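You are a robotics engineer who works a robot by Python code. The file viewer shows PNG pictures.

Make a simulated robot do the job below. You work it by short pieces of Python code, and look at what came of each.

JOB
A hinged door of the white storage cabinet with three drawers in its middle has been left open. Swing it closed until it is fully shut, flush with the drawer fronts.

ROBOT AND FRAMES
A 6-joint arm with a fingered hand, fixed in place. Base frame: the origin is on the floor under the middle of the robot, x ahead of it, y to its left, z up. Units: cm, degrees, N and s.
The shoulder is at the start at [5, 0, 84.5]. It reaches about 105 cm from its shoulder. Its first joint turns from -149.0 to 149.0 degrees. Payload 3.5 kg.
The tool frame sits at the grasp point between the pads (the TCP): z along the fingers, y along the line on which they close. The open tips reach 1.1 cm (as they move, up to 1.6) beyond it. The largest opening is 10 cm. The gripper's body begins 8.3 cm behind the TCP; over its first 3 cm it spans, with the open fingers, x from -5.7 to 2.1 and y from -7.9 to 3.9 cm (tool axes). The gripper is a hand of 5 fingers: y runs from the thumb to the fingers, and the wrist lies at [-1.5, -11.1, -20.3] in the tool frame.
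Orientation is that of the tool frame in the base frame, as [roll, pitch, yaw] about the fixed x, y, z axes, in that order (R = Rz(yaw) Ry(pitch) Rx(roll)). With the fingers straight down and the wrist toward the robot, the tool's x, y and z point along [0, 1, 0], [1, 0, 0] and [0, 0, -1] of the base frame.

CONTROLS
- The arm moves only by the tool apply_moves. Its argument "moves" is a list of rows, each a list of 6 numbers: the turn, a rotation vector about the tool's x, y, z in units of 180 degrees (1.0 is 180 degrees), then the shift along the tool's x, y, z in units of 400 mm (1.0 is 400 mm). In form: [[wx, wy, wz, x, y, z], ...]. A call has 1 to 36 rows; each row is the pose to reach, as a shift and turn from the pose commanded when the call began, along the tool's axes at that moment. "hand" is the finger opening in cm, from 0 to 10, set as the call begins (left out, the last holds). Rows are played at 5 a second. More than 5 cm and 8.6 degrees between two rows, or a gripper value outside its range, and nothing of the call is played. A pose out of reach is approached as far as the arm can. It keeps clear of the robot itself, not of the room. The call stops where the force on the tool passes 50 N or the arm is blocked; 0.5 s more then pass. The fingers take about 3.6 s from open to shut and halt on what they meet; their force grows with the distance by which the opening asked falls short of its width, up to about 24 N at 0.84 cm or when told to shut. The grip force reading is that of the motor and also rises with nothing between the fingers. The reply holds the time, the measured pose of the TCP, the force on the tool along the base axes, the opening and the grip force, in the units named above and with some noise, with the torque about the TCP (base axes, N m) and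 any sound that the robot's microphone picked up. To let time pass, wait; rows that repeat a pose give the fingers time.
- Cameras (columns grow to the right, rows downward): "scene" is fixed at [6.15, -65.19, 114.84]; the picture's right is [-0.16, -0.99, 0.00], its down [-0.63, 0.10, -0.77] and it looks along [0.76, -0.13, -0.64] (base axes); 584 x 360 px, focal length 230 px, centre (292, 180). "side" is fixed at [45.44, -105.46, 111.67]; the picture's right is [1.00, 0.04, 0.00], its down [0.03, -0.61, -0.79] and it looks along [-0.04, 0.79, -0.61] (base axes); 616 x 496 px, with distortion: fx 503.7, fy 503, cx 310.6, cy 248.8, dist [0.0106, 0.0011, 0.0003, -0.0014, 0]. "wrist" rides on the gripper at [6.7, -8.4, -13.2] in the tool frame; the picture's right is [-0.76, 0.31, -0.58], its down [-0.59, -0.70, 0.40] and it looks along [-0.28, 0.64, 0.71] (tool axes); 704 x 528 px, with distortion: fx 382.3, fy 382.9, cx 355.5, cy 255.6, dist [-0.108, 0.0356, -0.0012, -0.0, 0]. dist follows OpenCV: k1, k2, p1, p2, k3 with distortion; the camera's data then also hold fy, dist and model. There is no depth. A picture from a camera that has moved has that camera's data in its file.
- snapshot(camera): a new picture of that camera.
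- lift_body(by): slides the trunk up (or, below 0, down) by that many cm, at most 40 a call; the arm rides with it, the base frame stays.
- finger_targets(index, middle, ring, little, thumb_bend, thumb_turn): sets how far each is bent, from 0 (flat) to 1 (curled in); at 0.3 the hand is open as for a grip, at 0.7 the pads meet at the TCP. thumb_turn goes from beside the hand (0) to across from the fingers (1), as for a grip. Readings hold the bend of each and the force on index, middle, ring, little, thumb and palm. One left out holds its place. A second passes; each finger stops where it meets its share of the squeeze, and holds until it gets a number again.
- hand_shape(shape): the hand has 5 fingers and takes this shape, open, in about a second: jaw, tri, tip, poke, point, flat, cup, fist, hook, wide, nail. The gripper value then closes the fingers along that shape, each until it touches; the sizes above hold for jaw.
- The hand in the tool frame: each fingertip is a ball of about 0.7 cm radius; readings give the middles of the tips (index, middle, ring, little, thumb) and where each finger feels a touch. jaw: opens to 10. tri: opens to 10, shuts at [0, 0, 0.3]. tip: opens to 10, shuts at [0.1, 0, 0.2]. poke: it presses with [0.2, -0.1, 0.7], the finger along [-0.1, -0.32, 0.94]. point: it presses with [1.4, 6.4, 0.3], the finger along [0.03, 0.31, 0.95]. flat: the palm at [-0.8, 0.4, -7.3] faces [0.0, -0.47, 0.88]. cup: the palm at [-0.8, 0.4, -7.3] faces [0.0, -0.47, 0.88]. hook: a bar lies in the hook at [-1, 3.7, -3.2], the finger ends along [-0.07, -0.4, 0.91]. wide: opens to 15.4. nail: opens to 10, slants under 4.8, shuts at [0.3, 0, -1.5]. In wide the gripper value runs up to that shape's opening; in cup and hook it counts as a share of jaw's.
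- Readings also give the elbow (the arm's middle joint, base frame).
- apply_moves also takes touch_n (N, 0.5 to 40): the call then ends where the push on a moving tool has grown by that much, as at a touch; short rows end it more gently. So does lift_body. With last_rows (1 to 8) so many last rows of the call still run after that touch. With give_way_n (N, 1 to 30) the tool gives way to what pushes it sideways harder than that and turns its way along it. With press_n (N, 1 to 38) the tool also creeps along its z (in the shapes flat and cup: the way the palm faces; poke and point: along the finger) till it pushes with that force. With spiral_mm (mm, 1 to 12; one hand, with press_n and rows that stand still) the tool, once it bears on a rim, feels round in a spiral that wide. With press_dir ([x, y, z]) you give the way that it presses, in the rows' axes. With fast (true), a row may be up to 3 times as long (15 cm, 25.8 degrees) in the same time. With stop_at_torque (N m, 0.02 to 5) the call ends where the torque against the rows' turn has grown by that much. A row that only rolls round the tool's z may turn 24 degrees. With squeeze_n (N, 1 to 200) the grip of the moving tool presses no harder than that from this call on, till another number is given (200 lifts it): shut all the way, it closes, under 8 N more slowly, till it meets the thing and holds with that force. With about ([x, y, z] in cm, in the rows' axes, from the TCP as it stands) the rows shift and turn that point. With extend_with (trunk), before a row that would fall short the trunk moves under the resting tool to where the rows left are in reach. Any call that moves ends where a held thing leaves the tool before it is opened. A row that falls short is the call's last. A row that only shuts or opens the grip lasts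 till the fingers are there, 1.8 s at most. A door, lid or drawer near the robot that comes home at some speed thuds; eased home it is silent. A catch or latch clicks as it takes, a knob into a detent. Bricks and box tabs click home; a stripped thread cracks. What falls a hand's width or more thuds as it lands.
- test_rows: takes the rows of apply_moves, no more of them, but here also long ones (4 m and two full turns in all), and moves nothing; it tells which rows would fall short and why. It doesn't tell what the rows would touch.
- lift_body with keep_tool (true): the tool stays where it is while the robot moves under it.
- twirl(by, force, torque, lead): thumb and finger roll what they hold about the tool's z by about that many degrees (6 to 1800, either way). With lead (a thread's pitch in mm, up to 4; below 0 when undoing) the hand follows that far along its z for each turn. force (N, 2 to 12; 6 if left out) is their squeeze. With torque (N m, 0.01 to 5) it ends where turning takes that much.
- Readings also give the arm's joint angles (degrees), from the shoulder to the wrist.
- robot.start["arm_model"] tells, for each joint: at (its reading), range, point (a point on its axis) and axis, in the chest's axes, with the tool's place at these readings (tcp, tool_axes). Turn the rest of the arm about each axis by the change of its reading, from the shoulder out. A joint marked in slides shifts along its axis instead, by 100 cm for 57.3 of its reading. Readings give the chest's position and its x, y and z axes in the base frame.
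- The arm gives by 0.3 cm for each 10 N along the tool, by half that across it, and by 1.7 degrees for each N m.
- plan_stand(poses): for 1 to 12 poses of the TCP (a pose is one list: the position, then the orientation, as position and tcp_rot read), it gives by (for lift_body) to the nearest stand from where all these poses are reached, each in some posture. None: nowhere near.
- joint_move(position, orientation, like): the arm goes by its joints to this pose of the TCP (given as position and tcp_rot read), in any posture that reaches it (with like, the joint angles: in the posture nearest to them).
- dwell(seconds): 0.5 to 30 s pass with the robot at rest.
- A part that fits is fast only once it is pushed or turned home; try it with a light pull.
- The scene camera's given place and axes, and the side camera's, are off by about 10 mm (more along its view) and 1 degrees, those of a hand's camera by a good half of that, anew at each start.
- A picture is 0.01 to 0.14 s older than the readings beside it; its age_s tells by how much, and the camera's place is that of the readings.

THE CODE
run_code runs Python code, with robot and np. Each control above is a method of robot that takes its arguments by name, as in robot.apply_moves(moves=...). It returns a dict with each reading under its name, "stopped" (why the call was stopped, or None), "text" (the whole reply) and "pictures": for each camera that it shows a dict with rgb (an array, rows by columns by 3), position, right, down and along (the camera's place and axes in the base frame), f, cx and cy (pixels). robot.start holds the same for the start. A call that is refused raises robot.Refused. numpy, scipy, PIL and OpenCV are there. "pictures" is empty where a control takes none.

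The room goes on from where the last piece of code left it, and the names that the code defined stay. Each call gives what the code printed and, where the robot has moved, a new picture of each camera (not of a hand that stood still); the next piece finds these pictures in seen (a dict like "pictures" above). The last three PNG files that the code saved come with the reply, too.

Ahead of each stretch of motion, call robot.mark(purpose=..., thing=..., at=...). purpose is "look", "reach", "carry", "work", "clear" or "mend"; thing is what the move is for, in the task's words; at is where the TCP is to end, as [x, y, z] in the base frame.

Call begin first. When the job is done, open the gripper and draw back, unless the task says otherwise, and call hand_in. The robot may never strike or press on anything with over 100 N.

Request:
begin()

```text
The code runs in /workdir/runs/start0.
time: 0.0
position: [58.97, -45.36, 78.12]
tcp_rot: [-179.9, 0.1, 90.0]
ft_force: [-0.4, 0.6, -0.7]
torque: [0.0, 0.04, -0.02]
width: 9.97
finger_force: 0.2
shape: jaw
bend: [0.3, 0.3, 0.3, 0.3, 0.3, 0.98]
finger forces: [0.0, 0.1, 0.0, 0.1, 0.0, 0.0]
fingertips: [[0.56, 5.49, -0.01], [-1.16, 5.62, 0.39], [-2.76, 5.73, -0.05], [-4.25, 5.3, -2.07], [-0.03, -5.79, 0.32]]
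joint angles: [47.6, 102.4, 0.0, 9.7, 27.1, -77.1, -47.7]
elbow: [41.07, -39.5, 96.22]
trunk travel left (down, up): [-34.0, 37.0]
chest position: [0.08, -0.04, 84.5]
chest axes: [[1.0, 0.0004, -0.0005], [-0.0004, 1.0, 0.0005], [0.0005, -0.0005, 1.0]]
at 0 s; pictures: scene, wrist, side
```

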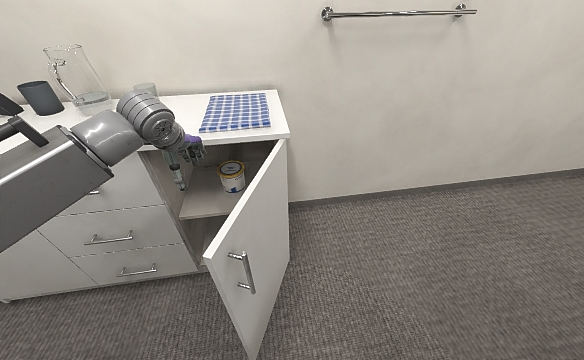

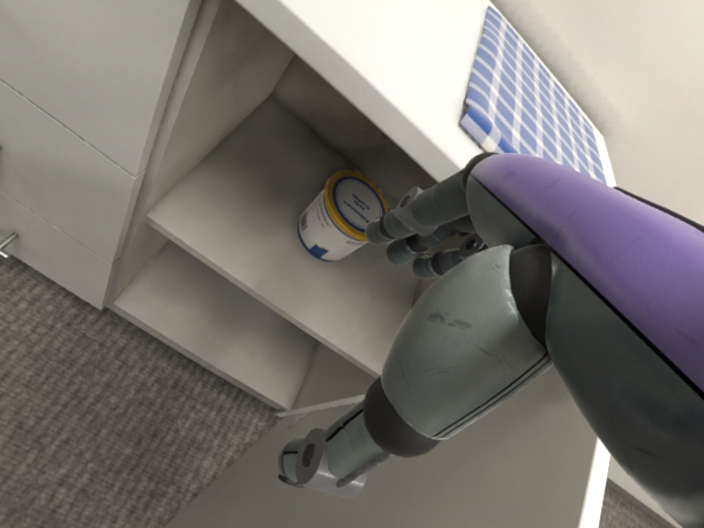

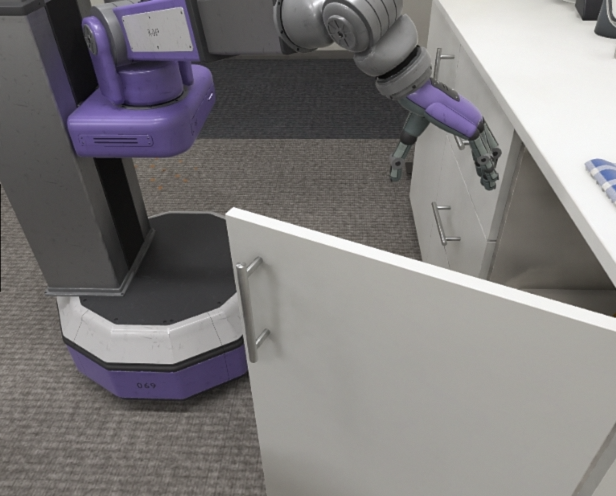

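```python
from PIL import Image
import cv2
st=robot.start
print(st.keys())
print(st['arm_model'])
for k,p in st['pictures'].items():
    print(k,{a:b for a,b in p.items() if a!='rgb'})
P=st['pictures']
im=Image.fromarray(P['scene']['rgb']).crop((120,70,340,360)).resize((880,1160),Image.LANCZOS); im.save('a.png')
Image.fromarray(P['side']['rgb']).resize((1232,992),Image.LANCZOS).save('b.png')
Image.fromarray(P['wrist']['rgb']).resize((1408,1056),Image.LANCZOS).save('c.png')
```

```text
dict_keys(['stopped', 'text', 'time', 'position', 'tcp_rot', 'ft_force', 'torque', 'width', 'finger_force', 'shape', 'bend', 'finger forces', 'fingertips', 'joint angles', 'elbow', 'trunk travel left (down, up)', 'chest position', 'chest axes', 'pictures', 'arm_model'])
{'at': [47.61, 102.44, 0.0, 9.7, 27.14, -77.05, -47.75], 'range': [[-147.0, 147.0], [38.0, 138.0], [0.0, 0.0], [0.0, 19.0], [-164.0, 164.0], [-115.0, 115.0], [-172.0, 172.0]], 'point': [[4.97, 0.03, -12.97], [4.96, 0.04, 0.03], [28.66, -25.92, 7.81], [41.12, -39.57, 11.91], [41.12, -39.57, 11.91], [47.7, -46.78, 14.07], [51.61, -46.78, 8.88]], 'axis': [[0.0005, -0.0005, -1.0], [-0.7386, -0.6742, 0.0], [0.0, 0.0, 0.0], [0.6583, -0.7211, 0.2161], [0.6583, -0.7211, 0.2161], [-0.5908, -0.6728, -0.4454], [0.6022, -0.0003, -0.7984]], 'slides': [False, False, False, True, False, False, False], 'tcp': [58.83, -45.29, -6.22], 'tool_axes': [[-0.0002, 1.0, -0.0006], [1.0, 0.0002, 0.0005], [0.0005, -0.0006, -1.0]]}
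scene {'position': array([  6.15, -65.19, 114.84]), 'right': array([-0.1634, -0.9866,  0.    ]), 'down': array([-0.6313,  0.1045, -0.7685]), 'along': array([ 0.7582, -0.1255, -0.6399]), 'f': 230.5, 'cx': 292.0, 'cy': 180.0, 'age_s': 0.093}
wrist {'position': array([ 50.52, -38.77,  91.26]), 'right': array([ 0.3078, -0.7563,  0.5774]), 'down': array([-0.7027, -0.5898, -0.3978]), 'along': array([ 0.6414, -0.2832, -0.713 ]), 'f': 382.3, 'cx': 355.5, 'cy': 255.6, 'fy': 382.9, 'dist': array([-0.108 ,  0.0356, -0.0012, -0.    ,  0.    ]), 'model': 'radial', 'age_s': 0.033}
side {'position': array([  45.44, -105.46,  111.67]), 'right': array([0.999 , 0.0446, 0.    ]), 'down': array([ 0.0272, -0.609 , -0.7927]), 'along': array([-0.0354,  0.7919, -0.6097]), 'f': 503.7, 'cx': 310.6, 'cy': 248.8, 'fy': 503.0, 'dist': array([ 0.0106,  0.0011,  0.0003, -0.0014,  0.    ]), 'model': 'radial', 'age_s': 0.072}
at 0 s; pictures: a.png, b.png, c.png
```

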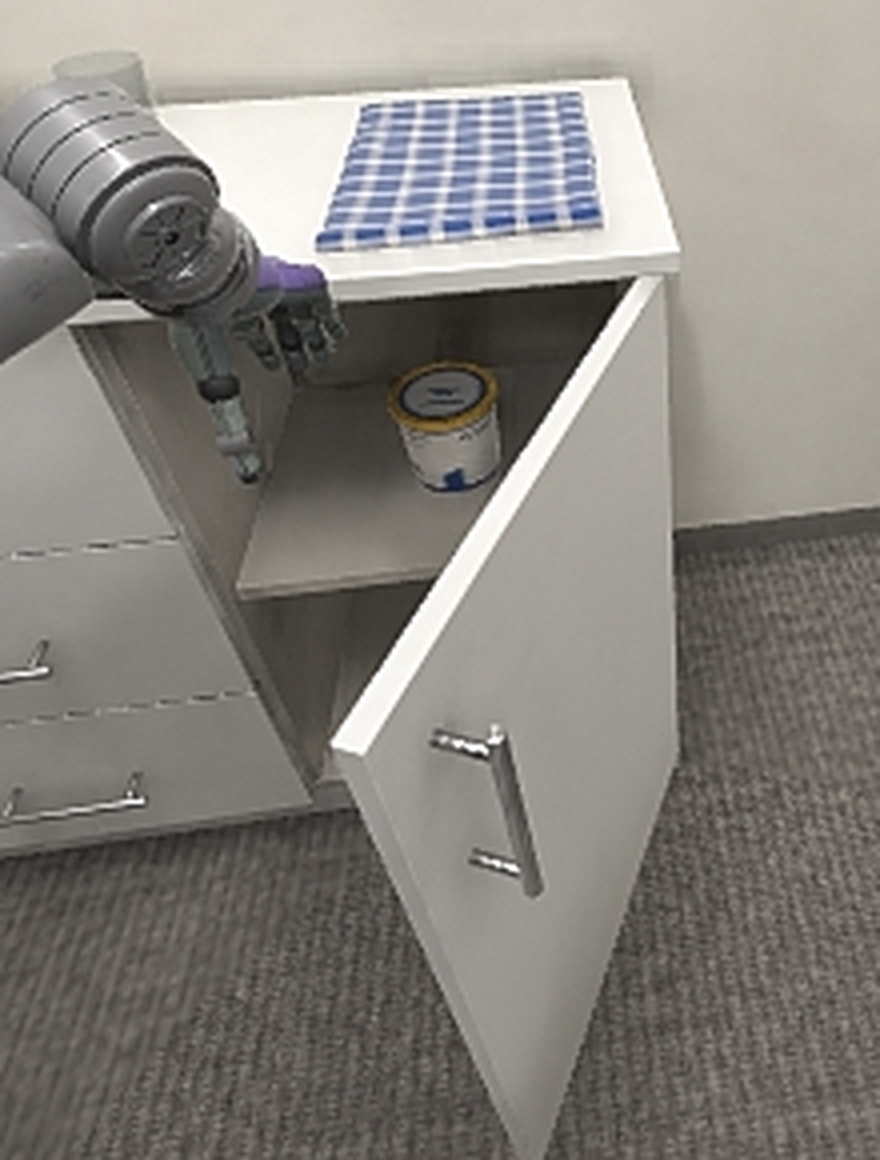

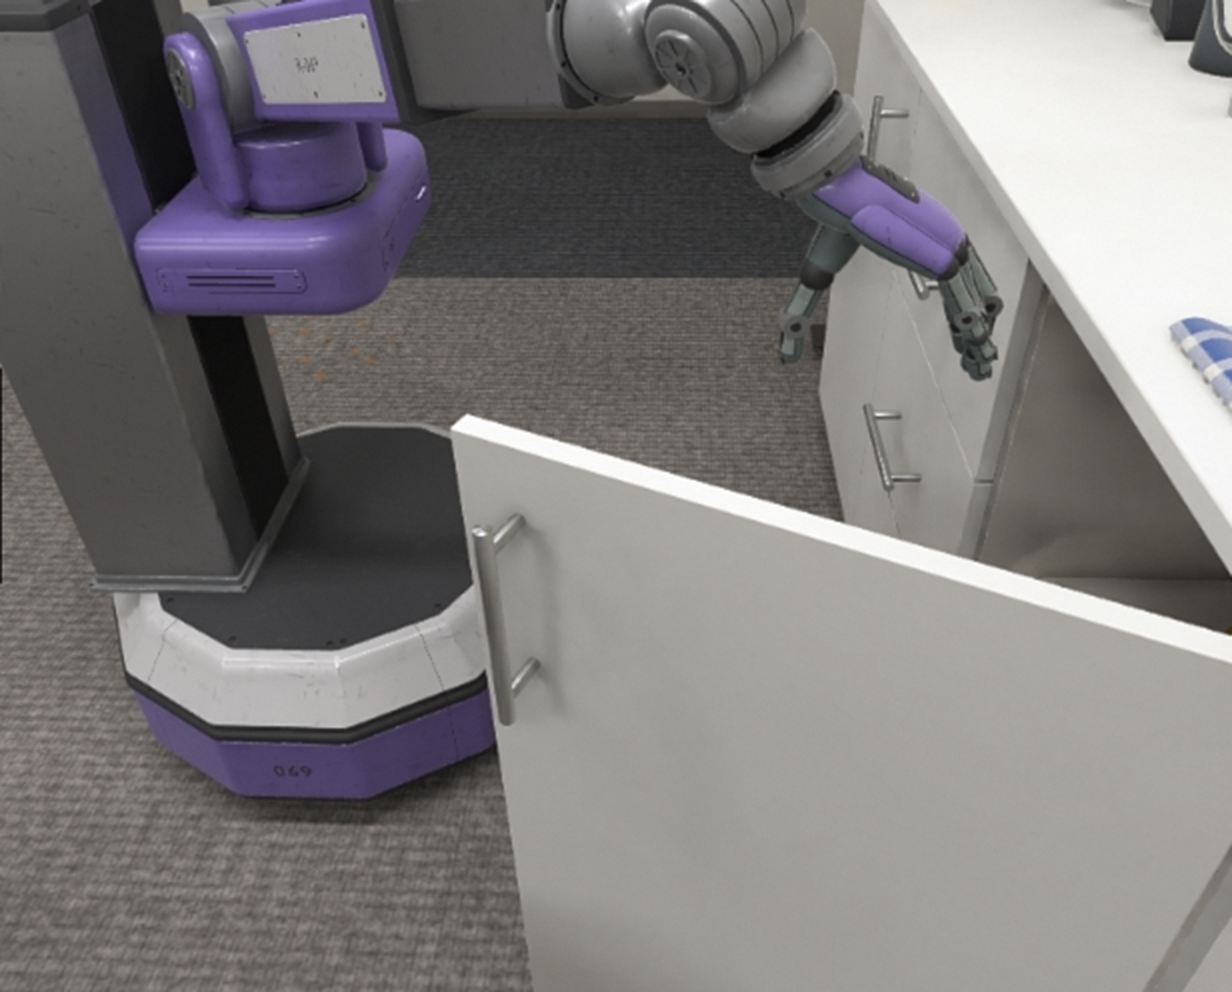

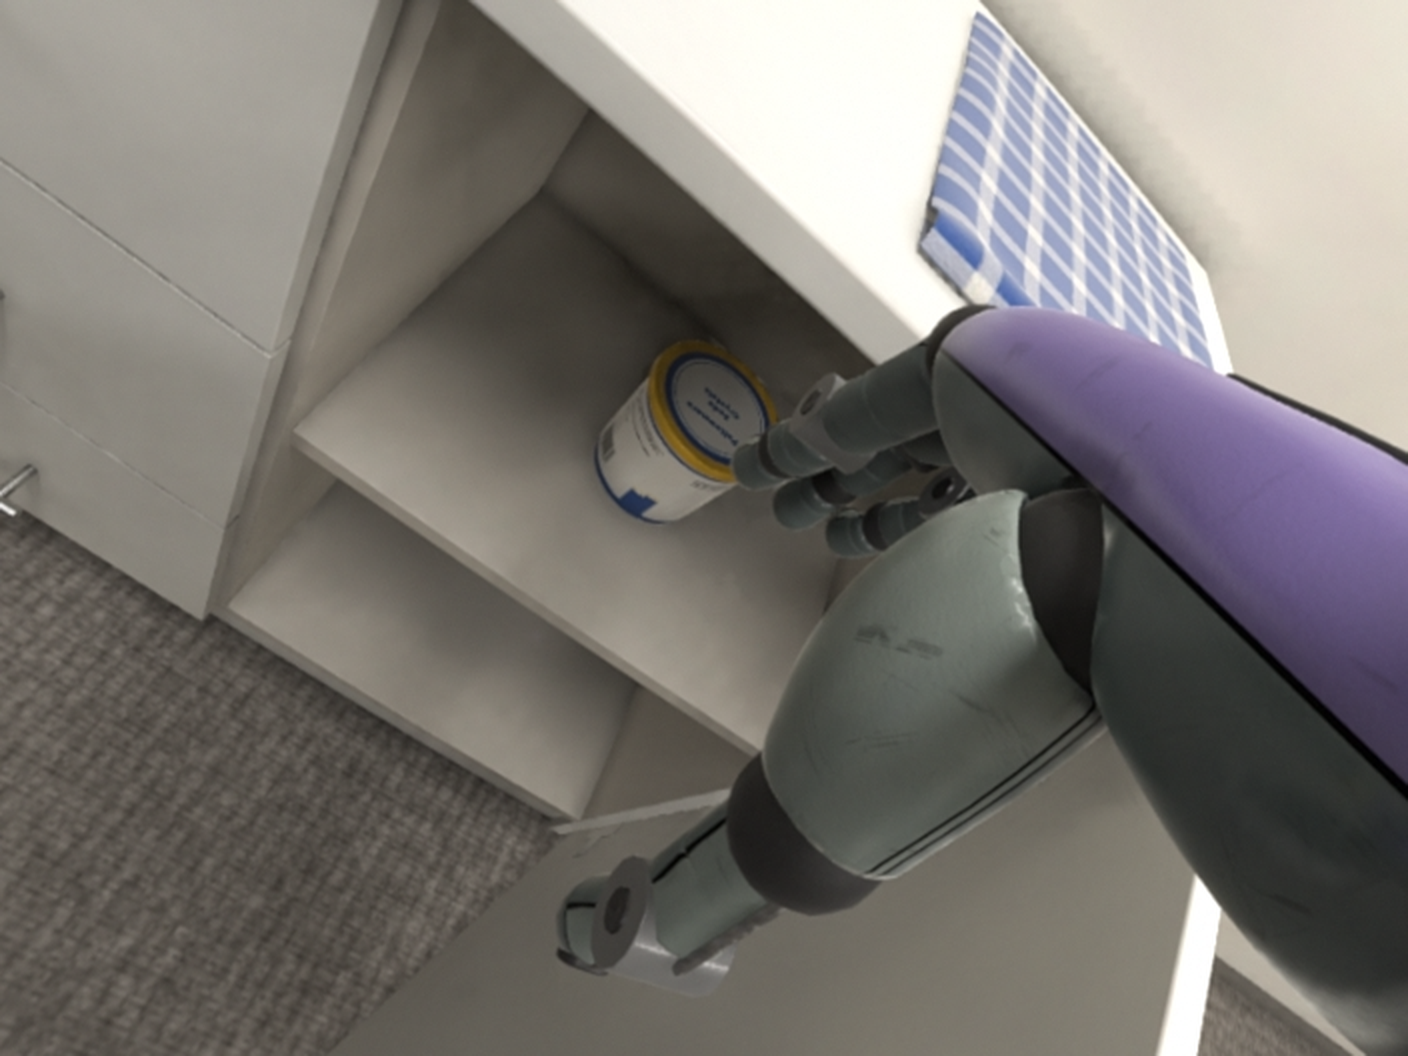

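```python
def ray(p,u,v):
    K=np.array([[p['f'],0,p['cx']],[0,p.get('fy',p['f']),p['cy']],[0,0,1]])
    d=np.array(p.get('dist',np.zeros(5)),float)
    x,y=cv2.undistortPoints(np.array([[[u,v]]],float),K,d)[0,0]
    r=x*np.array(p['right'])+y*np.array(p['down'])+np.array(p['along'])
    return np.array(p['position']),r/np.linalg.norm(r)
def proj(p,X):
    K=np.array([[p['f'],0,p['cx']],[0,p.get('fy',p['f']),p['cy']],[0,0,1]])
    d=np.array(p.get('dist',np.zeros(5)),float)
    Rm=np.array([p['right'],p['down'],p['along']])
    Y=(np.atleast_2d(X)-p['position'])@Rm.T
    return cv2.projectPoints(Y,np.zeros(3),np.zeros(3),K,d)[0][:,0]
def tri(rs):
    A=sum(np.eye(3)-np.outer(d,d) for o,d in rs); b=sum((np.eye(3)-np.outer(d,d))@o for o,d in rs)
    X=np.linalg.solve(A,b)
    return X,[round(float(np.linalg.norm(np.cross(X-o,d))),2) for o,d in rs]
def atz(r,z):
    o,d=r; return o+d*(z-o[2])/d[2]
sc=lambda u,v: ray(P['scene'],120+u/4,70+v/4)
sd=lambda u,v: ray(P['side'],u/2,v/2)
wr=lambda u,v: ray(P['wrist'],u/2,v/2)
np.set_printoptions(precision=2,suppress=True)
pts={'outer':[sc(361,754),sd(452,429)],'inner':[sc(332,744),sd(467,415)],'htop':[sc(497,731),sd(483,533)],'hbot':[sc(535,893),sd(507,722)],
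'post1':[sc(434,738),sd(520,520)],'post2':[sc(472,857),sd(535,665)],
'dr0':[sc(68,325),sd(1030,260)],'dr1':[sc(177,539),sd(975,482),wr(271,355)],'dr2':[sc(255,692),wr(224,528)],'dr3':[sc(309,803),wr(204,620)],
'cloth':[sc(317,247),sd(1171,335),wr(921,247)],'shelf':[sc(238,590),wr(294,432)],'thumb':[sc(248,472),sd(790,352)],'topback':[sc(628,80),wr(1207,272)]}
for k,v in pts.items(): print(k,*tri(v))
for z in (70,71,72,73):
    print(z,'hinge outer',atz(sc(664,278),z),'inner',atz(sc(640,278),z),'side',atz(sd(1230,661),z),atz(sd(1230,630),z),atz(sd(452,429),z),atz(sc(361,754),z))
print('bottom hinge',atz(sc(679,762),5),atz(wr(556,829),5))
```

```text
outer [ 32.25 -53.77  76.44] [0.49, 0.49]
inner [ 32.96 -52.39  76.57] [0.53, 0.53]
htop [ 34.78 -59.57  72.93] [0.48, 0.48]
hbot [ 34.71 -59.42  55.18] [0.8, 0.8]
post1 [ 36.36 -55.9   70.92] [0.58, 0.58]
post2 [ 36.51 -55.84  57.36] [0.68, 0.68]
dr0 [ 75.16 -26.89  76.06] [0.79, 0.79]
dr1 [ 74.89 -27.06  52.82] [1.23, 1.6, 0.39]
dr2 [ 75.47 -26.72  25.81] [0.11, 0.11]
dr3 [ 74.78 -27.07   2.79] [0.09, 0.09]
cloth [ 77.62 -46.61  79.88] [0.76, 0.83, 0.16]
shelf [ 79.19 -28.03  38.78] [0.1, 0.1]
thumb [ 53.84 -44.61  76.85] [0.88, 0.88]
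topback [116.05 -75.93  78.97] [0.91, 0.91]
70 hinge outer [ 83.72 -75.69  70.  ] inner [ 84.1  -73.41  70.  ] side [ 77.72 -64.79  70.  ] [ 78.77 -62.31  70.  ] [ 30.08 -43.52  70.  ] [ 36.05 -52.26  70.  ]
71 hinge outer [ 81.99 -75.45  71.  ] inner [ 82.36 -73.22  71.  ] side [ 76.94 -65.77  71.  ] [ 77.97 -63.35  71.  ] [ 30.45 -45.01  71.  ] [ 35.38 -52.55  71.  ]
72 hinge outer [ 80.26 -75.22  72.  ] inner [ 80.62 -73.04  72.  ] side [ 76.17 -66.75  72.  ] [ 77.17 -64.39  72.  ] [ 30.81 -46.5   72.  ] [ 34.71 -52.84  72.  ]
73 hinge outer [ 78.53 -74.98  73.  ] inner [ 78.88 -72.86  73.  ] side [ 75.39 -67.72  73.  ] [ 76.37 -65.42  73.  ] [ 31.18 -47.98  73.  ] [ 34.05 -53.12  73.  ]
bottom hinge [ 71.37 -74.79   5.  ] [ 74.51 -71.22   5.  ]
at 0 s; pictures: none, as the robot has not moved
```

```python
from scipy.spatial.transform import Rotation as Rot, Slerp
from scipy.interpolate import CubicSpline, PchipInterpolator
for z in (76,76.5): print(z,atz(sc(664,278),z),atz(sd(1230,661),z),atz(sd(452,429),z),atz(sc(361,754),z),atz(wr(1222,920),z),atz(wr(1200,1054),z))
H=np.array([75.0,-73.7]); E=np.array([32.25,-53.8]); W=np.linalg.norm(E-H); th0=np.degrees(np.arctan2(H[0]-E[0],E[1]-H[1])); print(W,th0)
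R0=Rot.from_matrix(np.array([[0,1,0],[1,0,0],[0,0,-1]]).T)
def ori(yaw,tilt): return Rot.from_euler('z',yaw,degrees=True)*Rot.from_euler('y',-tilt,degrees=True)*R0
tips=np.array(st['fingertips'])
def door_pose(th,gap,yaw,tilt,r=30,z=70.0):
    t=np.radians(th); d=np.array([-np.sin(t),np.cos(t),0]); n=np.array([np.cos(t),np.sin(t),0])
    R=ori(yaw,tilt); T=R.apply(tips[:3]); lead=(T@n).max()-T[1]@n
    c=np.array([*H,z])+r*d-(gap+0.7+lead)*n
    return c-T[1],R
def rows(p0,Ra,poses):
    return [[*((Ra.inv()*R).as_rotvec()/np.pi),*(Ra.inv().apply(p-p0)/40)] for p,R in poses]
def steps(p0,Ra,poses):
    L=[(p0,Ra)]+poses
    return max(np.linalg.norm(a[0]-b[0]) for a,b in zip(L,L[1:])),max(np.degrees((a[1].inv()*b[1]).magnitude()) for a,b in zip(L,L[1:]))
def clear(p,R,th):
    t=np.radians(th); d=np.array([-np.sin(t),np.cos(t),0]); n=np.array([np.cos(t),np.sin(t),0])
    w=p+R.apply([-1.5,-11.1,-20.3]); s=np.array([5,0,84.5])
    G={'tips':[(p+R.apply(x),.7) for x in tips[:4]],'thumb':[(p+R.apply(tips[4]),1),(p+R.apply([0,-5.5,-4]),1.5)],'palm':[(p+R.apply([-1.7,-1,-9]),5),(p+R.apply([-1.7,-6,-14]),5)],
       'cam':[(p+R.apply([6.7,-8.4,-13.2]),3.5)],'arm':[(s+(w-s)*k,7.5) for k in np.linspace(.3,1,15)]}
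    def box(x,lo,hi): return np.linalg.norm(np.maximum(0,np.maximum(np.array(lo)-x,x-np.array(hi))))
    out={}
    for k,v in G.items():
        m=99
        for x,r in v:
            y=x-np.array([*H,0]); l=np.array([y@d,y@n,y[2]])
            m=min(m,box(l,[0,0,3],[W,1.8,76.5])-r,box(l,[41.5,-4.7,55],[43.5,0,73])-r,box(x,[73.5,-75,76.5],[116,70,79.5])-r)
        out[k]=round(float(m),1)
    out['ext']=round(float(np.linalg.norm(w-s)),1)
    return out
pc=np.array(st['position']); Rc=Rot.from_euler('xyz',st['tcp_rot'],degrees=True)
pe,Re=door_pose(th0,3.5,32,25); print(pe,Re.as_euler('xyz',degrees=True))
# one curve: over the door's top and down before its outer face
B=np.array([pc,pc+[-4,-5,9],[pe[0]+3,pe[1]+5,90],[pe[0]-1,pe[1]-3,90],[pe[0]-1,pe[1]-2,80],pe])
from math import comb
u=np.linspace(0,1,400); C=sum(comb(5,i)*((1-u)**(5-i)*u**i)[:,None]*B[i] for i in range(6))
s=np.r_[0,np.cumsum(np.linalg.norm(np.diff(C,axis=0),axis=1))]; print(s[-1])
N=22; k=np.arange(1,N+1)/N; f=3*k**2-2*k**3
sl=Slerp([0,1],Rot.concatenate([Rc,Re]))
reach=[(np.array([np.interp(a*s[-1],s,C[:,j]) for j in range(3)]),sl(min(1,a))) for a in f]
print(steps(pc,Rc,reach))
for p,R in reach: print(p,clear(p,R,th0))
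def sweep_pose(th,gap=0):
    a=np.clip(th/th0,0,1); return door_pose(th,gap,-3+35*a,45-20*a)
sw=[sweep_pose(t) for t in np.linspace(th0,0,10)]
for (p,R),t in zip(sw,np.linspace(th0,0,10)): print(round(t),p,clear(p,R,t))
print(robot.test_rows(moves=rows(pc,Rc,reach+sw))['text'])
```

```text
76 [ 73.34 -74.28  76.  ] [ 73.07 -70.65  76.  ] [ 32.29 -52.44  76.  ] [ 32.05 -53.99  76.  ] [ 63.8  -72.42  76.  ] [ 58.27 -69.85  76.  ]
76.5 [ 72.47 -74.16  76.5 ] [ 72.68 -71.14  76.5 ] [ 32.47 -53.19  76.5 ] [ 31.71 -54.13  76.5 ] [ 63.37 -71.32  76.5 ] [ 58.01 -68.83  76.5 ]
47.15477176278134 65.03815978102519
[ 40.66 -67.28  67.98] [155.   0. 122.]
48.19819582263256
(np.float64(3.2731502679968627), np.float64(2.7526290867461762))
[ 58.86 -45.49  78.35] {'tips': 8.2, 'thumb': 13.6, 'palm': 12.5, 'cam': 21.1, 'arm': 17.1, 'ext': 65.1}
[ 58.54 -45.89  79.01] {'tips': 8.5, 'thumb': 13.1, 'palm': 13.1, 'cam': 21.0, 'arm': 17.3, 'ext': 65.3}
[ 57.96 -46.58  79.98] {'tips': 9.1, 'thumb': 12.3, 'palm': 13.4, 'cam': 20.7, 'arm': 17.4, 'ext': 65.7}
[ 57.12 -47.57  81.16] {'tips': 10.0, 'thumb': 11.3, 'palm': 13.2, 'cam': 20.3, 'arm': 17.4, 'ext': 66.2}
[ 56.01 -48.88  82.43] {'tips': 11.3, 'thumb': 10.2, 'palm': 13.1, 'cam': 19.9, 'arm': 17.3, 'ext': 66.9}
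[ 54.63 -50.48  83.7 ] {'tips': 12.9, 'thumb': 9.0, 'palm': 13.0, 'cam': 19.4, 'arm': 17.2, 'ext': 67.8}
[ 53.04 -52.36  84.88] {'tips': 12.0, 'thumb': 8.1, 'palm': 13.1, 'cam': 19.0, 'arm': 17.2, 'ext': 69.0}
[ 51.26 -54.47  85.92] {'tips': 11.4, 'thumb': 7.7, 'palm': 13.4, 'cam': 18.7, 'arm': 17.2, 'ext': 70.3}
[ 49.35 -56.79  86.74] {'tips': 11.1, 'thumb': 8.0, 'palm': 13.9, 'cam': 18.7, 'arm': 17.1, 'ext': 71.9}
[ 47.35 -59.26  87.25] {'tips': 10.9, 'thumb': 8.6, 'palm': 14.4, 'cam': 18.9, 'arm': 17.1, 'ext': 73.7}
[ 45.33 -61.83  87.3 ] {'tips': 10.9, 'thumb': 9.7, 'palm': 15.0, 'cam': 19.0, 'arm': 17.0, 'ext': 75.6}
[ 43.38 -64.37  86.64] {'tips': 10.6, 'thumb': 11.1, 'palm': 15.4, 'cam': 19.0, 'arm': 16.6, 'ext': 77.5}
[ 41.76 -66.53  84.93] {'tips': 9.8, 'thumb': 11.9, 'palm': 15.2, 'cam': 18.6, 'arm': 15.6, 'ext': 79.1}
[ 40.77 -67.82  82.3 ] {'tips': 8.2, 'thumb': 10.9, 'palm': 14.2, 'cam': 17.5, 'arm': 14.1, 'ext': 80.0}
[ 40.35 -68.3   79.43] {'tips': 6.5, 'thumb': 9.9, 'palm': 12.8, 'cam': 15.9, 'arm': 12.5, 'ext': 80.4}
[ 40.24 -68.34  76.7 ] {'tips': 5.2, 'thumb': 9.3, 'palm': 11.4, 'cam': 13.8, 'arm': 11.0, 'ext': 80.6}
[ 40.27 -68.16  74.24] {'tips': 4.6, 'thumb': 9.2, 'palm': 9.7, 'cam': 12.1, 'arm': 9.7, 'ext': 80.7}
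[ 40.37 -67.92  72.12] {'tips': 4.3, 'thumb': 9.0, 'palm': 8.3, 'cam': 10.7, 'arm': 8.5, 'ext': 80.8}
[ 40.48 -67.67  70.39] {'tips': 4.0, 'thumb': 8.9, 'palm': 7.4, 'cam': 9.8, 'arm': 7.7, 'ext': 80.9}
[ 40.57 -67.46  69.08] {'tips': 3.7, 'thumb': 8.7, 'palm': 6.7, 'cam': 9.2, 'arm': 7.1, 'ext': 81.0}
[ 40.64 -67.33  68.26] {'tips': 3.6, 'thumb': 8.6, 'palm': 6.4, 'cam': 8.9, 'arm': 6.7, 'ext': 81.1}
[ 40.66 -67.28  67.98] {'tips': 3.5, 'thumb': 8.6, 'palm': 6.3, 'cam': 8.8, 'arm': 6.6, 'ext': 81.2}
65 [ 42.14 -64.11  67.98] {'tips': -0.0, 'thumb': 5.8, 'palm': 3.9, 'cam': 5.6, 'arm': 5.0, 'ext': 78.5}
58 [ 43.81 -60.23  67.78] {'tips': 0.0, 'thumb': 6.3, 'palm': 4.3, 'cam': 6.2, 'arm': 7.3, 'ext': 74.2}
51 [ 45.96 -56.6   67.58] {'tips': 0.0, 'thumb': 6.8, 'palm': 4.7, 'cam': 6.8, 'arm': 9.1, 'ext': 70.3}
43 [ 48.54 -53.27  67.38] {'tips': -0.0, 'thumb': 7.3, 'palm': 5.2, 'cam': 7.5, 'arm': 10.6, 'ext': 66.9}
36 [ 51.52 -50.31  67.19] {'tips': 0.0, 'thumb': 7.7, 'palm': 5.7, 'cam': 8.2, 'arm': 12.4, 'ext': 64.0}
29 [ 54.84 -47.76  67.  ] {'tips': -0.0, 'thumb': 8.1, 'palm': 6.2, 'cam': 9.0, 'arm': 13.9, 'ext': 61.9}
22 [ 58.45 -45.65  66.82] {'tips': 0.0, 'thumb': 8.3, 'palm': 6.6, 'cam': 9.7, 'arm': 14.9, 'ext': 60.6}
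14 [ 62.23 -44.04  66.64] {'tips': -0.0, 'thumb': 8.1, 'palm': 6.8, 'cam': 10.4, 'arm': 15.6, 'ext': 60.1}
7 [ 66.12 -42.93  66.47] {'tips': 0.0, 'thumb': 7.9, 'palm': 6.9, 'cam': 11.1, 'arm': 16.4, 'ext': 60.5}
0 [ 70.12 -42.32  66.3 ] {'tips': 0.0, 'thumb': 7.7, 'palm': 6.5, 'cam': 11.8, 'arm': 17.3, 'ext': 61.6}
would fall short: row 9, 10, 11, 12, 13, 14, 15, 16, 17, 18, 19, 20, 21, 22, 23, 24, 25 (row 9: the arm would meet the robot's body; short by 1.5 cm and 1.0 degrees; another posture of the arm reaches the last pose; with extend_with the robot looks for a place from which the rows are in reach)
fingertips at the last pose, as now bent (base frame): [[73.9, -41.9, 70.3], [74.3, -43.6, 70.1], [73.9, -45.3, 70.4], [72.1, -46.7, 71.6], [66.2, -42.1, 62.1]]
at 0 s; pictures: scene, wrist, side
```

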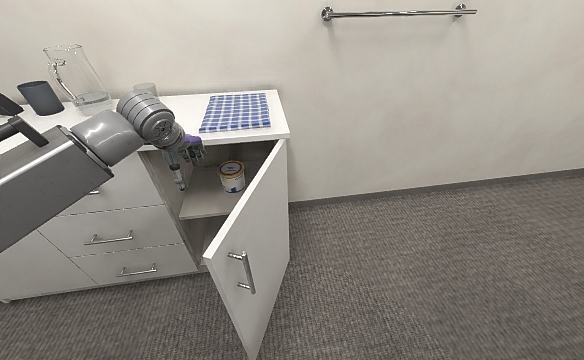

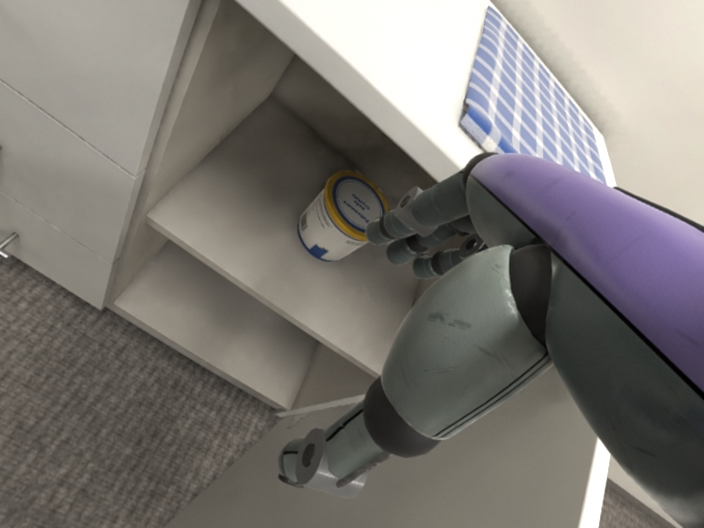

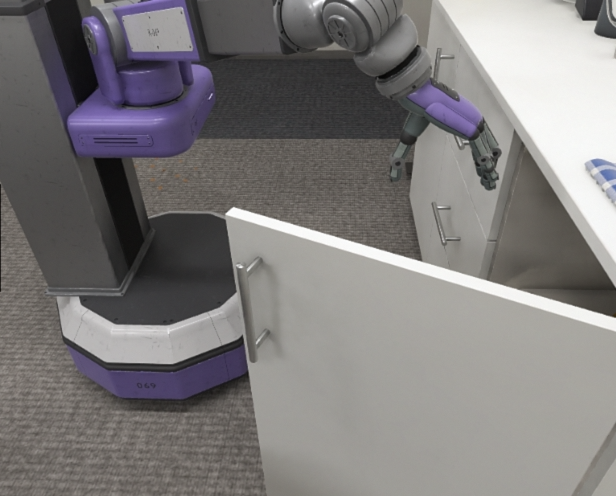

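```python
from scipy.optimize import least_squares
M=st['arm_model']; q0=np.array(M['at']); chest=np.array(st['chest position'])
def fk(q,dz=0):
    p=np.array(M['tcp']); R=Rot.from_matrix(np.array(M['tool_axes']).T)
    for i in range(6,-1,-1):
        a=np.array(M['axis'][i]); o=np.array(M['point'][i]); dq=q[i]-q0[i]
        if M['slides'][i]: p=p+a*dq*100/57.3
        else:
            r=Rot.from_rotvec(a*np.radians(dq)); p=o+r.apply(p-o); R=r*R
    return p+chest+[0,0,dz],R
def ik(p,R,qi=q0,dz=0):
    def e(q):
        a,b=fk(q,dz); return np.r_[a-p,30*(b*R.inv()).as_rotvec(),q[2]]
    return least_squares(e,qi).x
q=q0
for i,(p,R) in enumerate(reach+sw):
    q=ik(p,R,q); print(i+1,q)
for yaw in (-30,-15,0,15):
  for tilt in (0,15,25):
    p,R=door_pose(th0,3.5,yaw,tilt)
    print(yaw,tilt,ik(p,R),robot.test_rows(moves=rows(pc,Rc,[(p,R)]))['text'].split('\n')[0][:230])
```

```text
1 [ 47.76 102.48   0.     9.77  27.27 -77.21 -48.03]
2 [ 48.4  102.95   0.     9.9   28.1  -77.95 -48.87]
3 [ 49.48 103.62  -0.    10.11  29.43 -79.12 -50.25]
4 [ 50.99 104.39   0.    10.42  31.24 -80.67 -52.13]
5 [ 52.93 105.15  -0.    10.82  33.44 -82.53 -54.47]
6 [ 55.23 105.8    0.    11.34  35.97 -84.67 -57.19]
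7 [ 57.81 106.28   0.    11.99  38.72 -87.02 -60.2 ]
8 [ 60.57 106.52   0.    12.77  41.58 -89.53 -63.41]
9 [ 63.41 106.5   -0.    13.68  44.47 -92.14 -66.73]
10 [ 66.22 106.15  -0.    14.7   47.26 -94.77 -70.14]
11 [ 68.92 105.41   0.    15.8   49.86 -97.29 -73.62]
12 [ 71.37 104.16   0.    16.9   52.18 -99.55 -77.23]
13 [  73.33  102.24    0.     17.81   54.08 -101.23  -81.  ]
14 [  74.54   99.84   -0.     18.34   55.57 -102.2   -84.69]
15 [  75.13   97.4     0.     18.57   56.77 -102.73  -88.03]
16 [  75.38   95.13   -0.     18.67   57.76 -103.09  -90.99]
17 [  75.45   93.1    -0.     18.74   58.58 -103.39  -93.59]
18 [  75.45   91.35   -0.     18.81   59.24 -103.65  -95.81]
19 [  75.4    89.92    0.     18.87   59.75 -103.88  -97.63]
20 [  75.35   88.85    0.     18.93   60.11 -104.06  -98.99]
21 [  75.31   88.17    0.     18.98   60.33 -104.18  -99.84]
22 [  75.29   87.94   -0.     19.     60.4  -104.22 -100.14]
23 [  73.66   87.87    0.     17.47   60.64 -102.77  -99.38]
24 [ 72.28  87.03   0.    15.01  63.43 -98.04 -97.22]
25 [ 70.34  86.08   0.    12.77  66.15 -92.61 -95.38]
26 [ 67.82  85.05   0.    10.8   68.85 -86.49 -93.91]
27 [ 64.72  83.95   0.     9.18  71.6  -79.71 -92.85]
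28 [ 61.11  82.82   0.     7.97  74.48 -72.35 -92.28]
29 [ 57.1   81.71   0.     7.21  77.61 -64.58 -92.29]
30 [ 52.95  80.67  -0.     6.94  81.15 -56.68 -93.03]
31 [ 48.83  79.74  -0.     7.13  85.3  -48.88 -94.7 ]
32 [ 44.9   78.96  -0.     7.77  90.35 -41.4  -97.59]
-30 0 [ 66.31  95.47  -0.     9.17  22.94 -66.05 -40.17] every row is in reach
-30 15 [ 69.03  91.02  -0.     6.84  38.35 -53.09 -51.95] every row is in reach
-30 25 [ 70.52  87.14   0.     5.82  52.76 -46.09 -64.25] every row is in reach
-15 0 [ 68.93  95.22   0.    10.95  30.43 -73.76 -56.97] every row is in reach
-15 15 [ 72.38  90.96  -0.     9.24  46.8  -65.54 -67.7 ] every row is in reach
-15 25 [ 74.21  87.35  -0.     8.55  59.39 -61.78 -76.89] every row is in reach
0 0 [ 70.47  94.94   0.    13.11  34.88 -82.46 -71.28] every row is in reach
0 15 [ 74.18  90.88   0.    12.11  50.75 -78.18 -79.38] every row is in reach
0 25 [ 76.09  87.57   0.    11.78  61.75 -76.61 -85.53] every row is in reach
15 0 [ 70.95  94.67  -0.    15.46  36.89 -91.33 -83.94] would fall short: row 1 (row 1: the arm would meet the robot's body; short by 9.3 cm and 5.0 degrees; the last pose is in reach with the trunk moved by 5.0 cm; with extend_with the robot looks for a place from which the rows are i
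15 15 [ 74.59  90.82   0.    15.18  51.98 -90.2  -89.08] would fall short: row 1 (row 1: the arm would meet the robot's body; short by 1.8 cm and 1.0 degrees; the last pose is in reach with the trunk moved by 5.0 cm; with extend_with the robot looks for a place from which the rows are i
15 25 [ 76.42  87.76   0.    15.2   61.95 -90.21 -92.61] every row is in reach
at 0 s; pictures: scene, wrist, side
```

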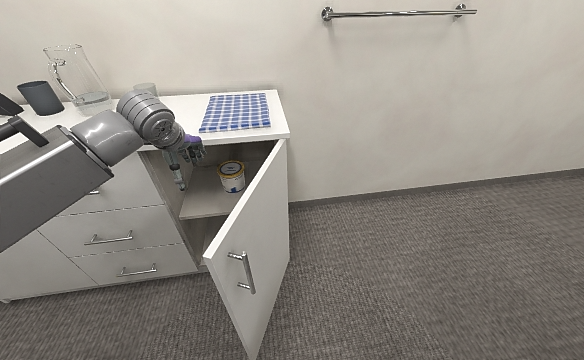

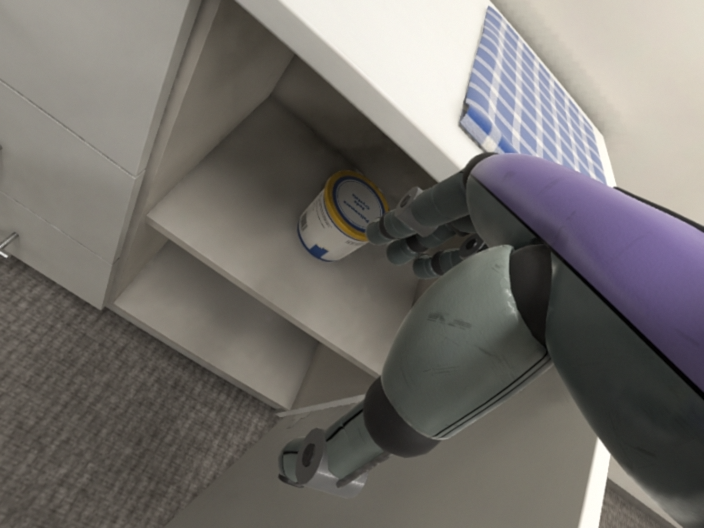

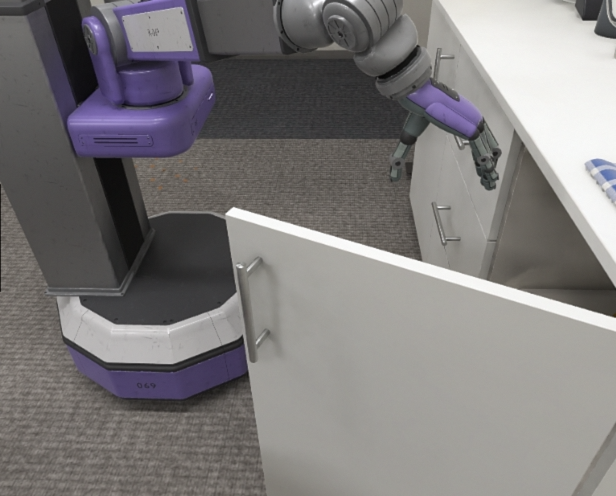

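```python
H=np.array([74.8,-73.5]); E=np.array([32.3,-53.6]); W=np.linalg.norm(E-H); th0=np.degrees(np.arctan2(H[0]-E[0],E[1]-H[1]))
def dn(th):
    t=np.radians(th); return np.array([-np.sin(t),np.cos(t),0]),np.array([np.cos(t),np.sin(t),0])
d,n=dn(th0); print('handle r,off',(np.array([34.75,-59.5,0])-[*H,0])@d,(np.array([34.75,-59.5,0])-[*H,0])@n)
def ori(yaw,tilt,roll): return Rot.from_euler('z',yaw,degrees=True)*Rot.from_euler('x',roll,degrees=True)*Rot.from_euler('y',-tilt,degrees=True)*R0
def door_pose(th,gap,R,r=28,z=71.0):
    d,n=dn(th); T=R.apply(tips[:3]); lead=(T@n).max()-T[0]@n
    return np.array([*H,z])+r*d-(gap+0.7+lead)*n-T[0],R
def clear(p,R,th):
    d,n=dn(th)
    w=p+R.apply([-1.5,-11.1,-20.3]); s=np.array([5,0,84.5]); T=lambda *x:p+R.apply(x)
    G={'tips':[(T(*x),.7) for x in tips[:4]],'fing':[(T(.9,5.7,-3.3),1),(T(1.3,3.2,-7.3),1.2),(T(1.1,4.5,-5.3),1)],'thumb':[(T(*tips[4]),.8),(T(0,-5.5,-2.5),1.2),(T(0,-4,-5.5),1.6)],
       'palm':[(T(0,0,-9.5),2.5),(T(0,-3,-10),2.5),(T(-1.5,-6,-13.5),4.5)],
       'cam':[(T(6.7,-8.4,-13.2),3.5)],'arm':[(s+(w-s)*k,7.5) for k in np.linspace(.3,1,15)]}
    def box(x,lo,hi): return np.linalg.norm(np.maximum(0,np.maximum(np.array(lo)-x,x-np.array(hi))))
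    out={}
    for k,v in G.items():
        m=99
        for x,r in v:
            y=x-np.array([*H,0]); l=np.array([y@d,y@n,y[2]])
            m=min(m,box(l,[0,0,3],[W,1.8,76.5])-r,box(l,[41.5,-4.9,55],[43,0,73])-r,box(x,[73.5,-75,76.5],[116,70,79.5])-r)
        out[k]=round(float(m),1)
    return out
res=[]
for yaw in range(-20,21,5):
  for tilt in range(10,61,10):
    for roll in range(0,61,10):
        p,R=door_pose(th0,3,ori(yaw,tilt,roll))
        w=p+R.apply([-1.5,-11.1,-20.3])-[5,0,84.5]; b=np.degrees(np.arccos(w@R.apply([0,.602,.798])/np.linalg.norm(w)))
        if b>87: continue
        c=clear(*door_pose(th0,0,R),th0)
        res.append((min(c['fing']*3,c['thumb'],c['palm'],c['cam'],c['arm']-1),yaw,tilt,roll,round(b),c))
res.sort(key=lambda x:-x[0])
for x in res[:15]: print(x)
```

```text
handle r,off 42.20752513540357 -4.304337573224875
(2.2, 0, 20, 20, 86, {'tips': 0.0, 'fing': 0.8, 'thumb': 2.2, 'palm': 4.1, 'cam': 3.0, 'arm': 4.6})
(1.8, -5, 20, 20, 82, {'tips': 0.0, 'fing': 0.7, 'thumb': 1.8, 'palm': 3.4, 'cam': 1.8, 'arm': 4.4})
(1.8, 0, 30, 30, 86, {'tips': 0.0, 'fing': 1.4, 'thumb': 1.8, 'palm': 2.6, 'cam': 2.4, 'arm': 4.4})
(1.7, -5, 20, 30, 87, {'tips': 0.0, 'fing': 1.2, 'thumb': 1.7, 'palm': 3.7, 'cam': 3.3, 'arm': 4.5})
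(1.7, 5, 30, 10, 83, {'tips': 0.0, 'fing': 0.6, 'thumb': 3.0, 'palm': 2.7, 'cam': 1.7, 'arm': 4.3})
(1.6, -10, 10, 20, 83, {'tips': 0.0, 'fing': 0.6, 'thumb': 1.6, 'palm': 3.7, 'cam': 3.6, 'arm': 5.0})
(1.3, -15, 10, 20, 79, {'tips': 0.0, 'fing': 0.6, 'thumb': 1.3, 'palm': 3.2, 'cam': 3.2, 'arm': 4.9})
(1.3, 0, 30, 20, 82, {'tips': 0.0, 'fing': 0.9, 'thumb': 2.3, 'palm': 2.2, 'cam': 1.3, 'arm': 4.2})
(1.2000000000000002, 5, 20, 10, 86, {'tips': 0.0, 'fing': 0.4, 'thumb': 3.1, 'palm': 4.1, 'cam': 2.7, 'arm': 4.7})
(1.2, -15, 10, 30, 85, {'tips': 0.0, 'fing': 1.1, 'thumb': 1.2, 'palm': 4.2, 'cam': 4.1, 'arm': 4.7})
(1.2, 5, 50, 10, 81, {'tips': 0.0, 'fing': 0.9, 'thumb': 2.6, 'palm': 1.2, 'cam': 1.2, 'arm': 4.5})
(1.2, 5, 50, 20, 82, {'tips': 0.0, 'fing': 1.3, 'thumb': 1.3, 'palm': 1.2, 'cam': 1.2, 'arm': 4.5})
(1.1, -10, 20, 30, 82, {'tips': 0.0, 'fing': 1.2, 'thumb': 1.1, 'palm': 2.8, 'cam': 2.2, 'arm': 4.2})
(1.1, 5, 40, 0, 80, {'tips': 0.0, 'fing': 0.4, 'thumb': 3.2, 'palm': 1.3, 'cam': 1.1, 'arm': 4.3})
(1.1, 5, 40, 30, 86, {'tips': 0.0, 'fing': 1.6, 'thumb': 1.3, 'palm': 2.3, 'cam': 1.1, 'arm': 4.7})
at 0 s; pictures: none, as the robot has not moved
```

```python
RR,ZZ=26.5,72.0
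Y0,T0,L0=3,22,16
def sweep_pose(th,gap=0):
    a=np.clip(th/th0,0,1)
    yaw=float(PchipInterpolator([0,.3,.65,1],[0,9,13,Y0])(a))
    return door_pose(th,gap,ori(yaw,45+(T0-45)*a,L0*a*a),r=RR,z=ZZ-1.0*(1-a))
pe,Re=sweep_pose(th0,3.0); print(pe)
B=np.array([pc,pc+[-3,-5,7],[pe[0]+3,pe[1]+5,88],[pe[0]-1,pe[1]-3,88],[pe[0]-.7,pe[1]-1.5,79],pe])
C=sum(comb(5,i)*((1-u)**(5-i)*u**i)[:,None]*B[i] for i in range(6))
s=np.r_[0,np.cumsum(np.linalg.norm(np.diff(C,axis=0),axis=1))]
N=20; k=np.arange(1,N+1)/N; f=3*k**2-2*k**3
reach=[(np.array([np.interp(a*s[-1],s,C[:,j]) for j in range(3)]),ori(Y0*a**3,T0*(1-(1-a)**1.5),L0*a**3)) for a in f]
print(steps(pc,Rc,reach)); q=q0
for p,R in reach:
    q=ik(p,R,q); print(p,q[5:],clear(p,R,th0))
ts=np.linspace(th0,0,14); sw=[sweep_pose(t) for t in ts]
for (p,R),t in zip(sw,ts):
    q=ik(p,R,q); print(round(t),p,q[5:],clear(p,R,t))
print(robot.test_rows(moves=rows(pc,Rc,reach+sw))['text'])
```

```text
[ 44.15 -65.85  69.86]
(np.float64(3.0538913615549563), np.float64(2.0904891380779493))
[ 58.87 -45.52  78.35] [-77.02 -47.94] {'tips': 8.2, 'fing': 8.2, 'thumb': 13.6, 'palm': 14.4, 'cam': 20.9, 'arm': 17.0}
[ 58.56 -46.02  78.97] [-77.24 -48.44] {'tips': 8.5, 'fing': 8.7, 'thumb': 13.1, 'palm': 15.1, 'cam': 20.7, 'arm': 17.1}
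[ 58.02 -46.84  79.87] [-77.58 -49.3 ] {'tips': 9.1, 'fing': 9.6, 'thumb': 12.3, 'palm': 15.5, 'cam': 20.4, 'arm': 17.1}
[ 57.22 -48.    80.94] [-78.03 -50.52] {'tips': 10.0, 'fing': 10.9, 'thumb': 11.2, 'palm': 15.5, 'cam': 20.0, 'arm': 17.0}
[ 56.17 -49.48  82.07] [-78.57 -52.07] {'tips': 11.3, 'fing': 12.5, 'thumb': 9.9, 'palm': 15.5, 'cam': 19.4, 'arm': 16.8}
[ 54.9  -51.25  83.16] [-79.23 -53.9 ] {'tips': 11.6, 'fing': 14.3, 'thumb': 8.6, 'palm': 15.6, 'cam': 18.7, 'arm': 16.6}
[ 53.43 -53.28  84.14] [-80.   -55.92] {'tips': 10.6, 'fing': 14.7, 'thumb': 7.4, 'palm': 15.4, 'cam': 18.0, 'arm': 16.3}
[ 51.82 -55.52  84.94] [-80.91 -58.04] {'tips': 9.9, 'fing': 13.9, 'thumb': 6.6, 'palm': 15.4, 'cam': 17.4, 'arm': 16.1}
[ 50.11 -57.92  85.47] [-81.94 -60.17] {'tips': 9.6, 'fing': 13.2, 'thumb': 6.6, 'palm': 15.6, 'cam': 16.9, 'arm': 15.9}
[ 48.35 -60.41  85.6 ] [-83.05 -62.25] {'tips': 9.4, 'fing': 12.8, 'thumb': 6.8, 'palm': 15.7, 'cam': 16.6, 'arm': 15.7}
[ 46.64 -62.88  85.1 ] [-84.1  -64.27] {'tips': 9.1, 'fing': 12.4, 'thumb': 7.4, 'palm': 15.6, 'cam': 15.9, 'arm': 15.2}
[ 45.17 -65.01  83.63] [-84.84 -66.25] {'tips': 8.4, 'fing': 11.3, 'thumb': 8.0, 'palm': 15.0, 'cam': 14.8, 'arm': 14.2}
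[ 44.27 -66.28  81.25] [-85.06 -67.97] {'tips': 6.9, 'fing': 9.6, 'thumb': 8.2, 'palm': 13.7, 'cam': 13.1, 'arm': 12.7}
[ 43.91 -66.7   78.62] [-85.04 -69.17] {'tips': 5.3, 'fing': 7.7, 'thumb': 7.1, 'palm': 12.0, 'cam': 11.2, 'arm': 11.0}
[ 43.84 -66.68  76.18] [-85.06 -69.88] {'tips': 4.0, 'fing': 6.0, 'thumb': 6.3, 'palm': 10.4, 'cam': 9.4, 'arm': 9.4}
[ 43.89 -66.48  74.06] [-85.2  -70.22] {'tips': 3.6, 'fing': 4.7, 'thumb': 5.9, 'palm': 9.2, 'cam': 8.0, 'arm': 8.0}
[ 43.98 -66.24  72.31] [-85.43 -70.3 ] {'tips': 3.4, 'fing': 4.0, 'thumb': 5.6, 'palm': 8.3, 'cam': 7.0, 'arm': 6.9}
[ 44.07 -66.03  70.99] [-85.7  -70.25] {'tips': 3.2, 'fing': 3.8, 'thumb': 5.5, 'palm': 7.8, 'cam': 5.8, 'arm': 6.2}
[ 44.13 -65.9   70.15] [-85.91 -70.15] {'tips': 3.0, 'fing': 3.7, 'thumb': 5.4, 'palm': 7.4, 'cam': 5.1, 'arm': 5.7}
[ 44.15 -65.85  69.86] [-86.  -70.1] {'tips': 3.0, 'fing': 3.7, 'thumb': 5.4, 'palm': 7.2, 'cam': 4.9, 'arm': 5.6}
65 [ 45.42 -63.13  69.86] [-84.63 -69.35] {'tips': 0.0, 'fing': 0.7, 'thumb': 4.1, 'palm': 4.6, 'cam': 3.3, 'arm': 4.2}
60 [ 46.53 -61.41  69.63] [-84.84 -73.09] {'tips': 0.0, 'fing': 0.7, 'thumb': 5.4, 'palm': 5.3, 'cam': 3.8, 'arm': 5.5}
55 [ 47.84 -59.73  69.41] [-84.65 -76.39] {'tips': 0.0, 'fing': 0.8, 'thumb': 6.6, 'palm': 5.9, 'cam': 4.3, 'arm': 7.1}
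50 [ 49.32 -58.09  69.18] [-83.88 -79.18] {'tips': 0.0, 'fing': 0.8, 'thumb': 7.4, 'palm': 6.4, 'cam': 5.2, 'arm': 8.3}
45 [ 50.96 -56.49  68.96] [-82.33 -81.45] {'tips': -0.0, 'fing': 0.9, 'thumb': 8.0, 'palm': 6.9, 'cam': 6.1, 'arm': 9.5}
40 [ 52.72 -54.94  68.75] [-79.84 -83.24] {'tips': 0.0, 'fing': 1.0, 'thumb': 8.4, 'palm': 7.3, 'cam': 7.1, 'arm': 10.8}
35 [ 54.6  -53.49  68.54] [-76.79 -84.77] {'tips': -0.0, 'fing': 1.1, 'thumb': 8.5, 'palm': 7.6, 'cam': 8.0, 'arm': 12.3}
30 [ 56.6  -52.16  68.33] [-73.39 -86.19] {'tips': 0.0, 'fing': 1.2, 'thumb': 8.6, 'palm': 7.8, 'cam': 9.0, 'arm': 13.8}
25 [ 58.7  -50.99  68.12] [-69.79 -87.58] {'tips': 0.0, 'fing': 1.4, 'thumb': 8.6, 'palm': 8.1, 'cam': 10.0, 'arm': 15.2}
20 [ 60.88 -49.99  67.91] [-66.15 -89.  ] {'tips': 0.0, 'fing': 1.5, 'thumb': 8.5, 'palm': 8.3, 'cam': 11.0, 'arm': 16.5}
15 [ 63.03 -49.17  67.71] [-62.38 -90.48] {'tips': -0.0, 'fing': 1.7, 'thumb': 8.5, 'palm': 8.6, 'cam': 12.0, 'arm': 17.9}
10 [ 65.26 -48.48  67.51] [-58.07 -91.99] {'tips': -0.0, 'fing': 1.9, 'thumb': 8.4, 'palm': 8.8, 'cam': 12.9, 'arm': 19.0}
5 [ 67.53 -47.94  67.31] [-53.36 -93.68] {'tips': -0.0, 'fing': 2.1, 'thumb': 8.2, 'palm': 9.0, 'cam': 13.6, 'arm': 19.5}
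0 [ 69.85 -47.56  67.11] [-48.45 -95.71] {'tips': 0.0, 'fing': 2.3, 'thumb': 8.0, 'palm': 8.2, 'cam': 14.2, 'arm': 18.5}
every row is in reach
fingertips at the last pose, as now bent (base frame): [[73.6, -46.9, 71.1], [74.1, -48.6, 70.9], [73.8, -50.3, 71.2], [72.0, -51.8, 72.4], [65.9, -47.5, 62.9]]
at 0 s; pictures: scene, wrist, side
```

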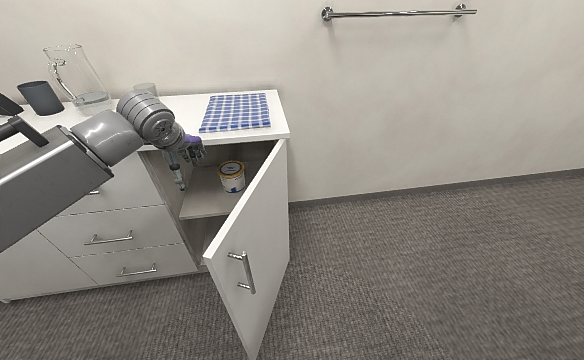

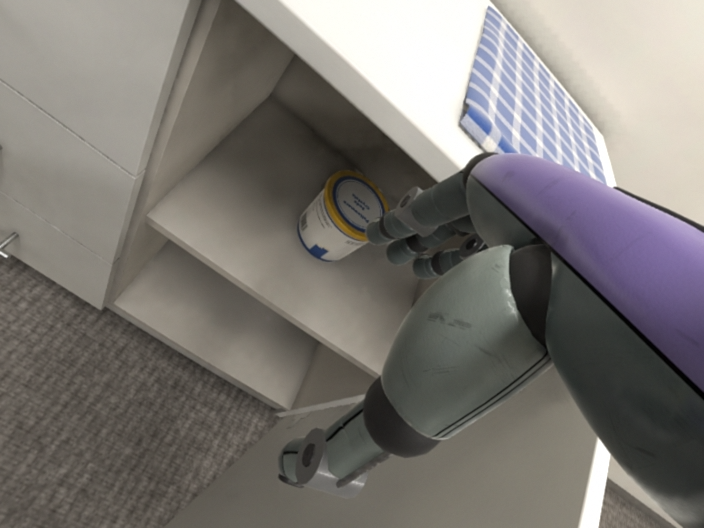

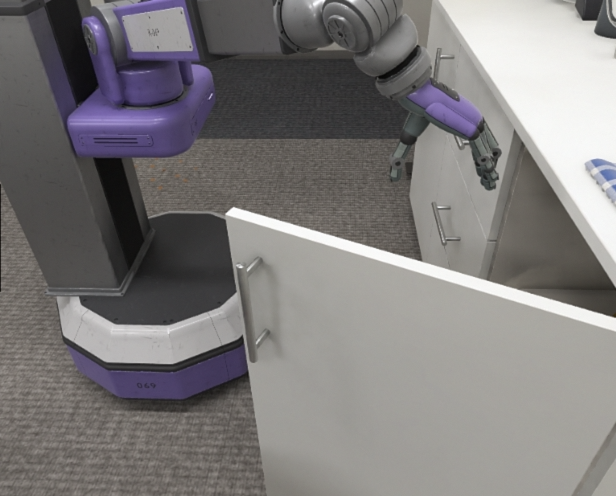

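```python
robot.mark(purpose="reach",thing="the open cabinet door's outer face",at=[float(x) for x in pe])
r=robot.apply_moves(moves=rows(pc,Rc,reach))
print(r['text']); print(pe,Re.as_euler('xyz',degrees=True))
```

```text
time: 5.3
position: [44.13, -65.86, 70.03]
tcp_rot: [157.9, -16.1, 92.9]
ft_force: [0.0, 0.2, 0.8]
torque: [-0.02, 0.02, -0.01]
width: 9.97
finger_force: 0.0
shape: jaw
bend: [0.3, 0.3, 0.3, 0.3, 0.3, 0.98]
finger forces: [0.0, 0.1, 0.0, 0.1, 0.0, 0.0]
fingertips: [[0.56, 5.49, -0.01], [-1.16, 5.62, 0.39], [-2.76, 5.73, -0.05], [-4.25, 5.3, -2.07], [-0.03, -5.79, 0.32]]
joint angles: [73.5, 89.4, 0.0, 15.6, 60.4, -86.1, -70.0]
elbow: [23.66, -62.45, 83.86]
joints allow a turn about the tool's z of: [170.0, 0.0]
trunk travel left (down, up): [-34.0, 37.0]
chest position: [0.04, -0.09, 84.5]
chest axes: [[1.0, 0.0, 0.0], [0.0, 1.0, 0.001], [0.0, -0.001, 1.0]]
[ 44.15 -65.85  69.86] [158. -16.  93.]
at 5 s; pictures: scene, wrist, side
```

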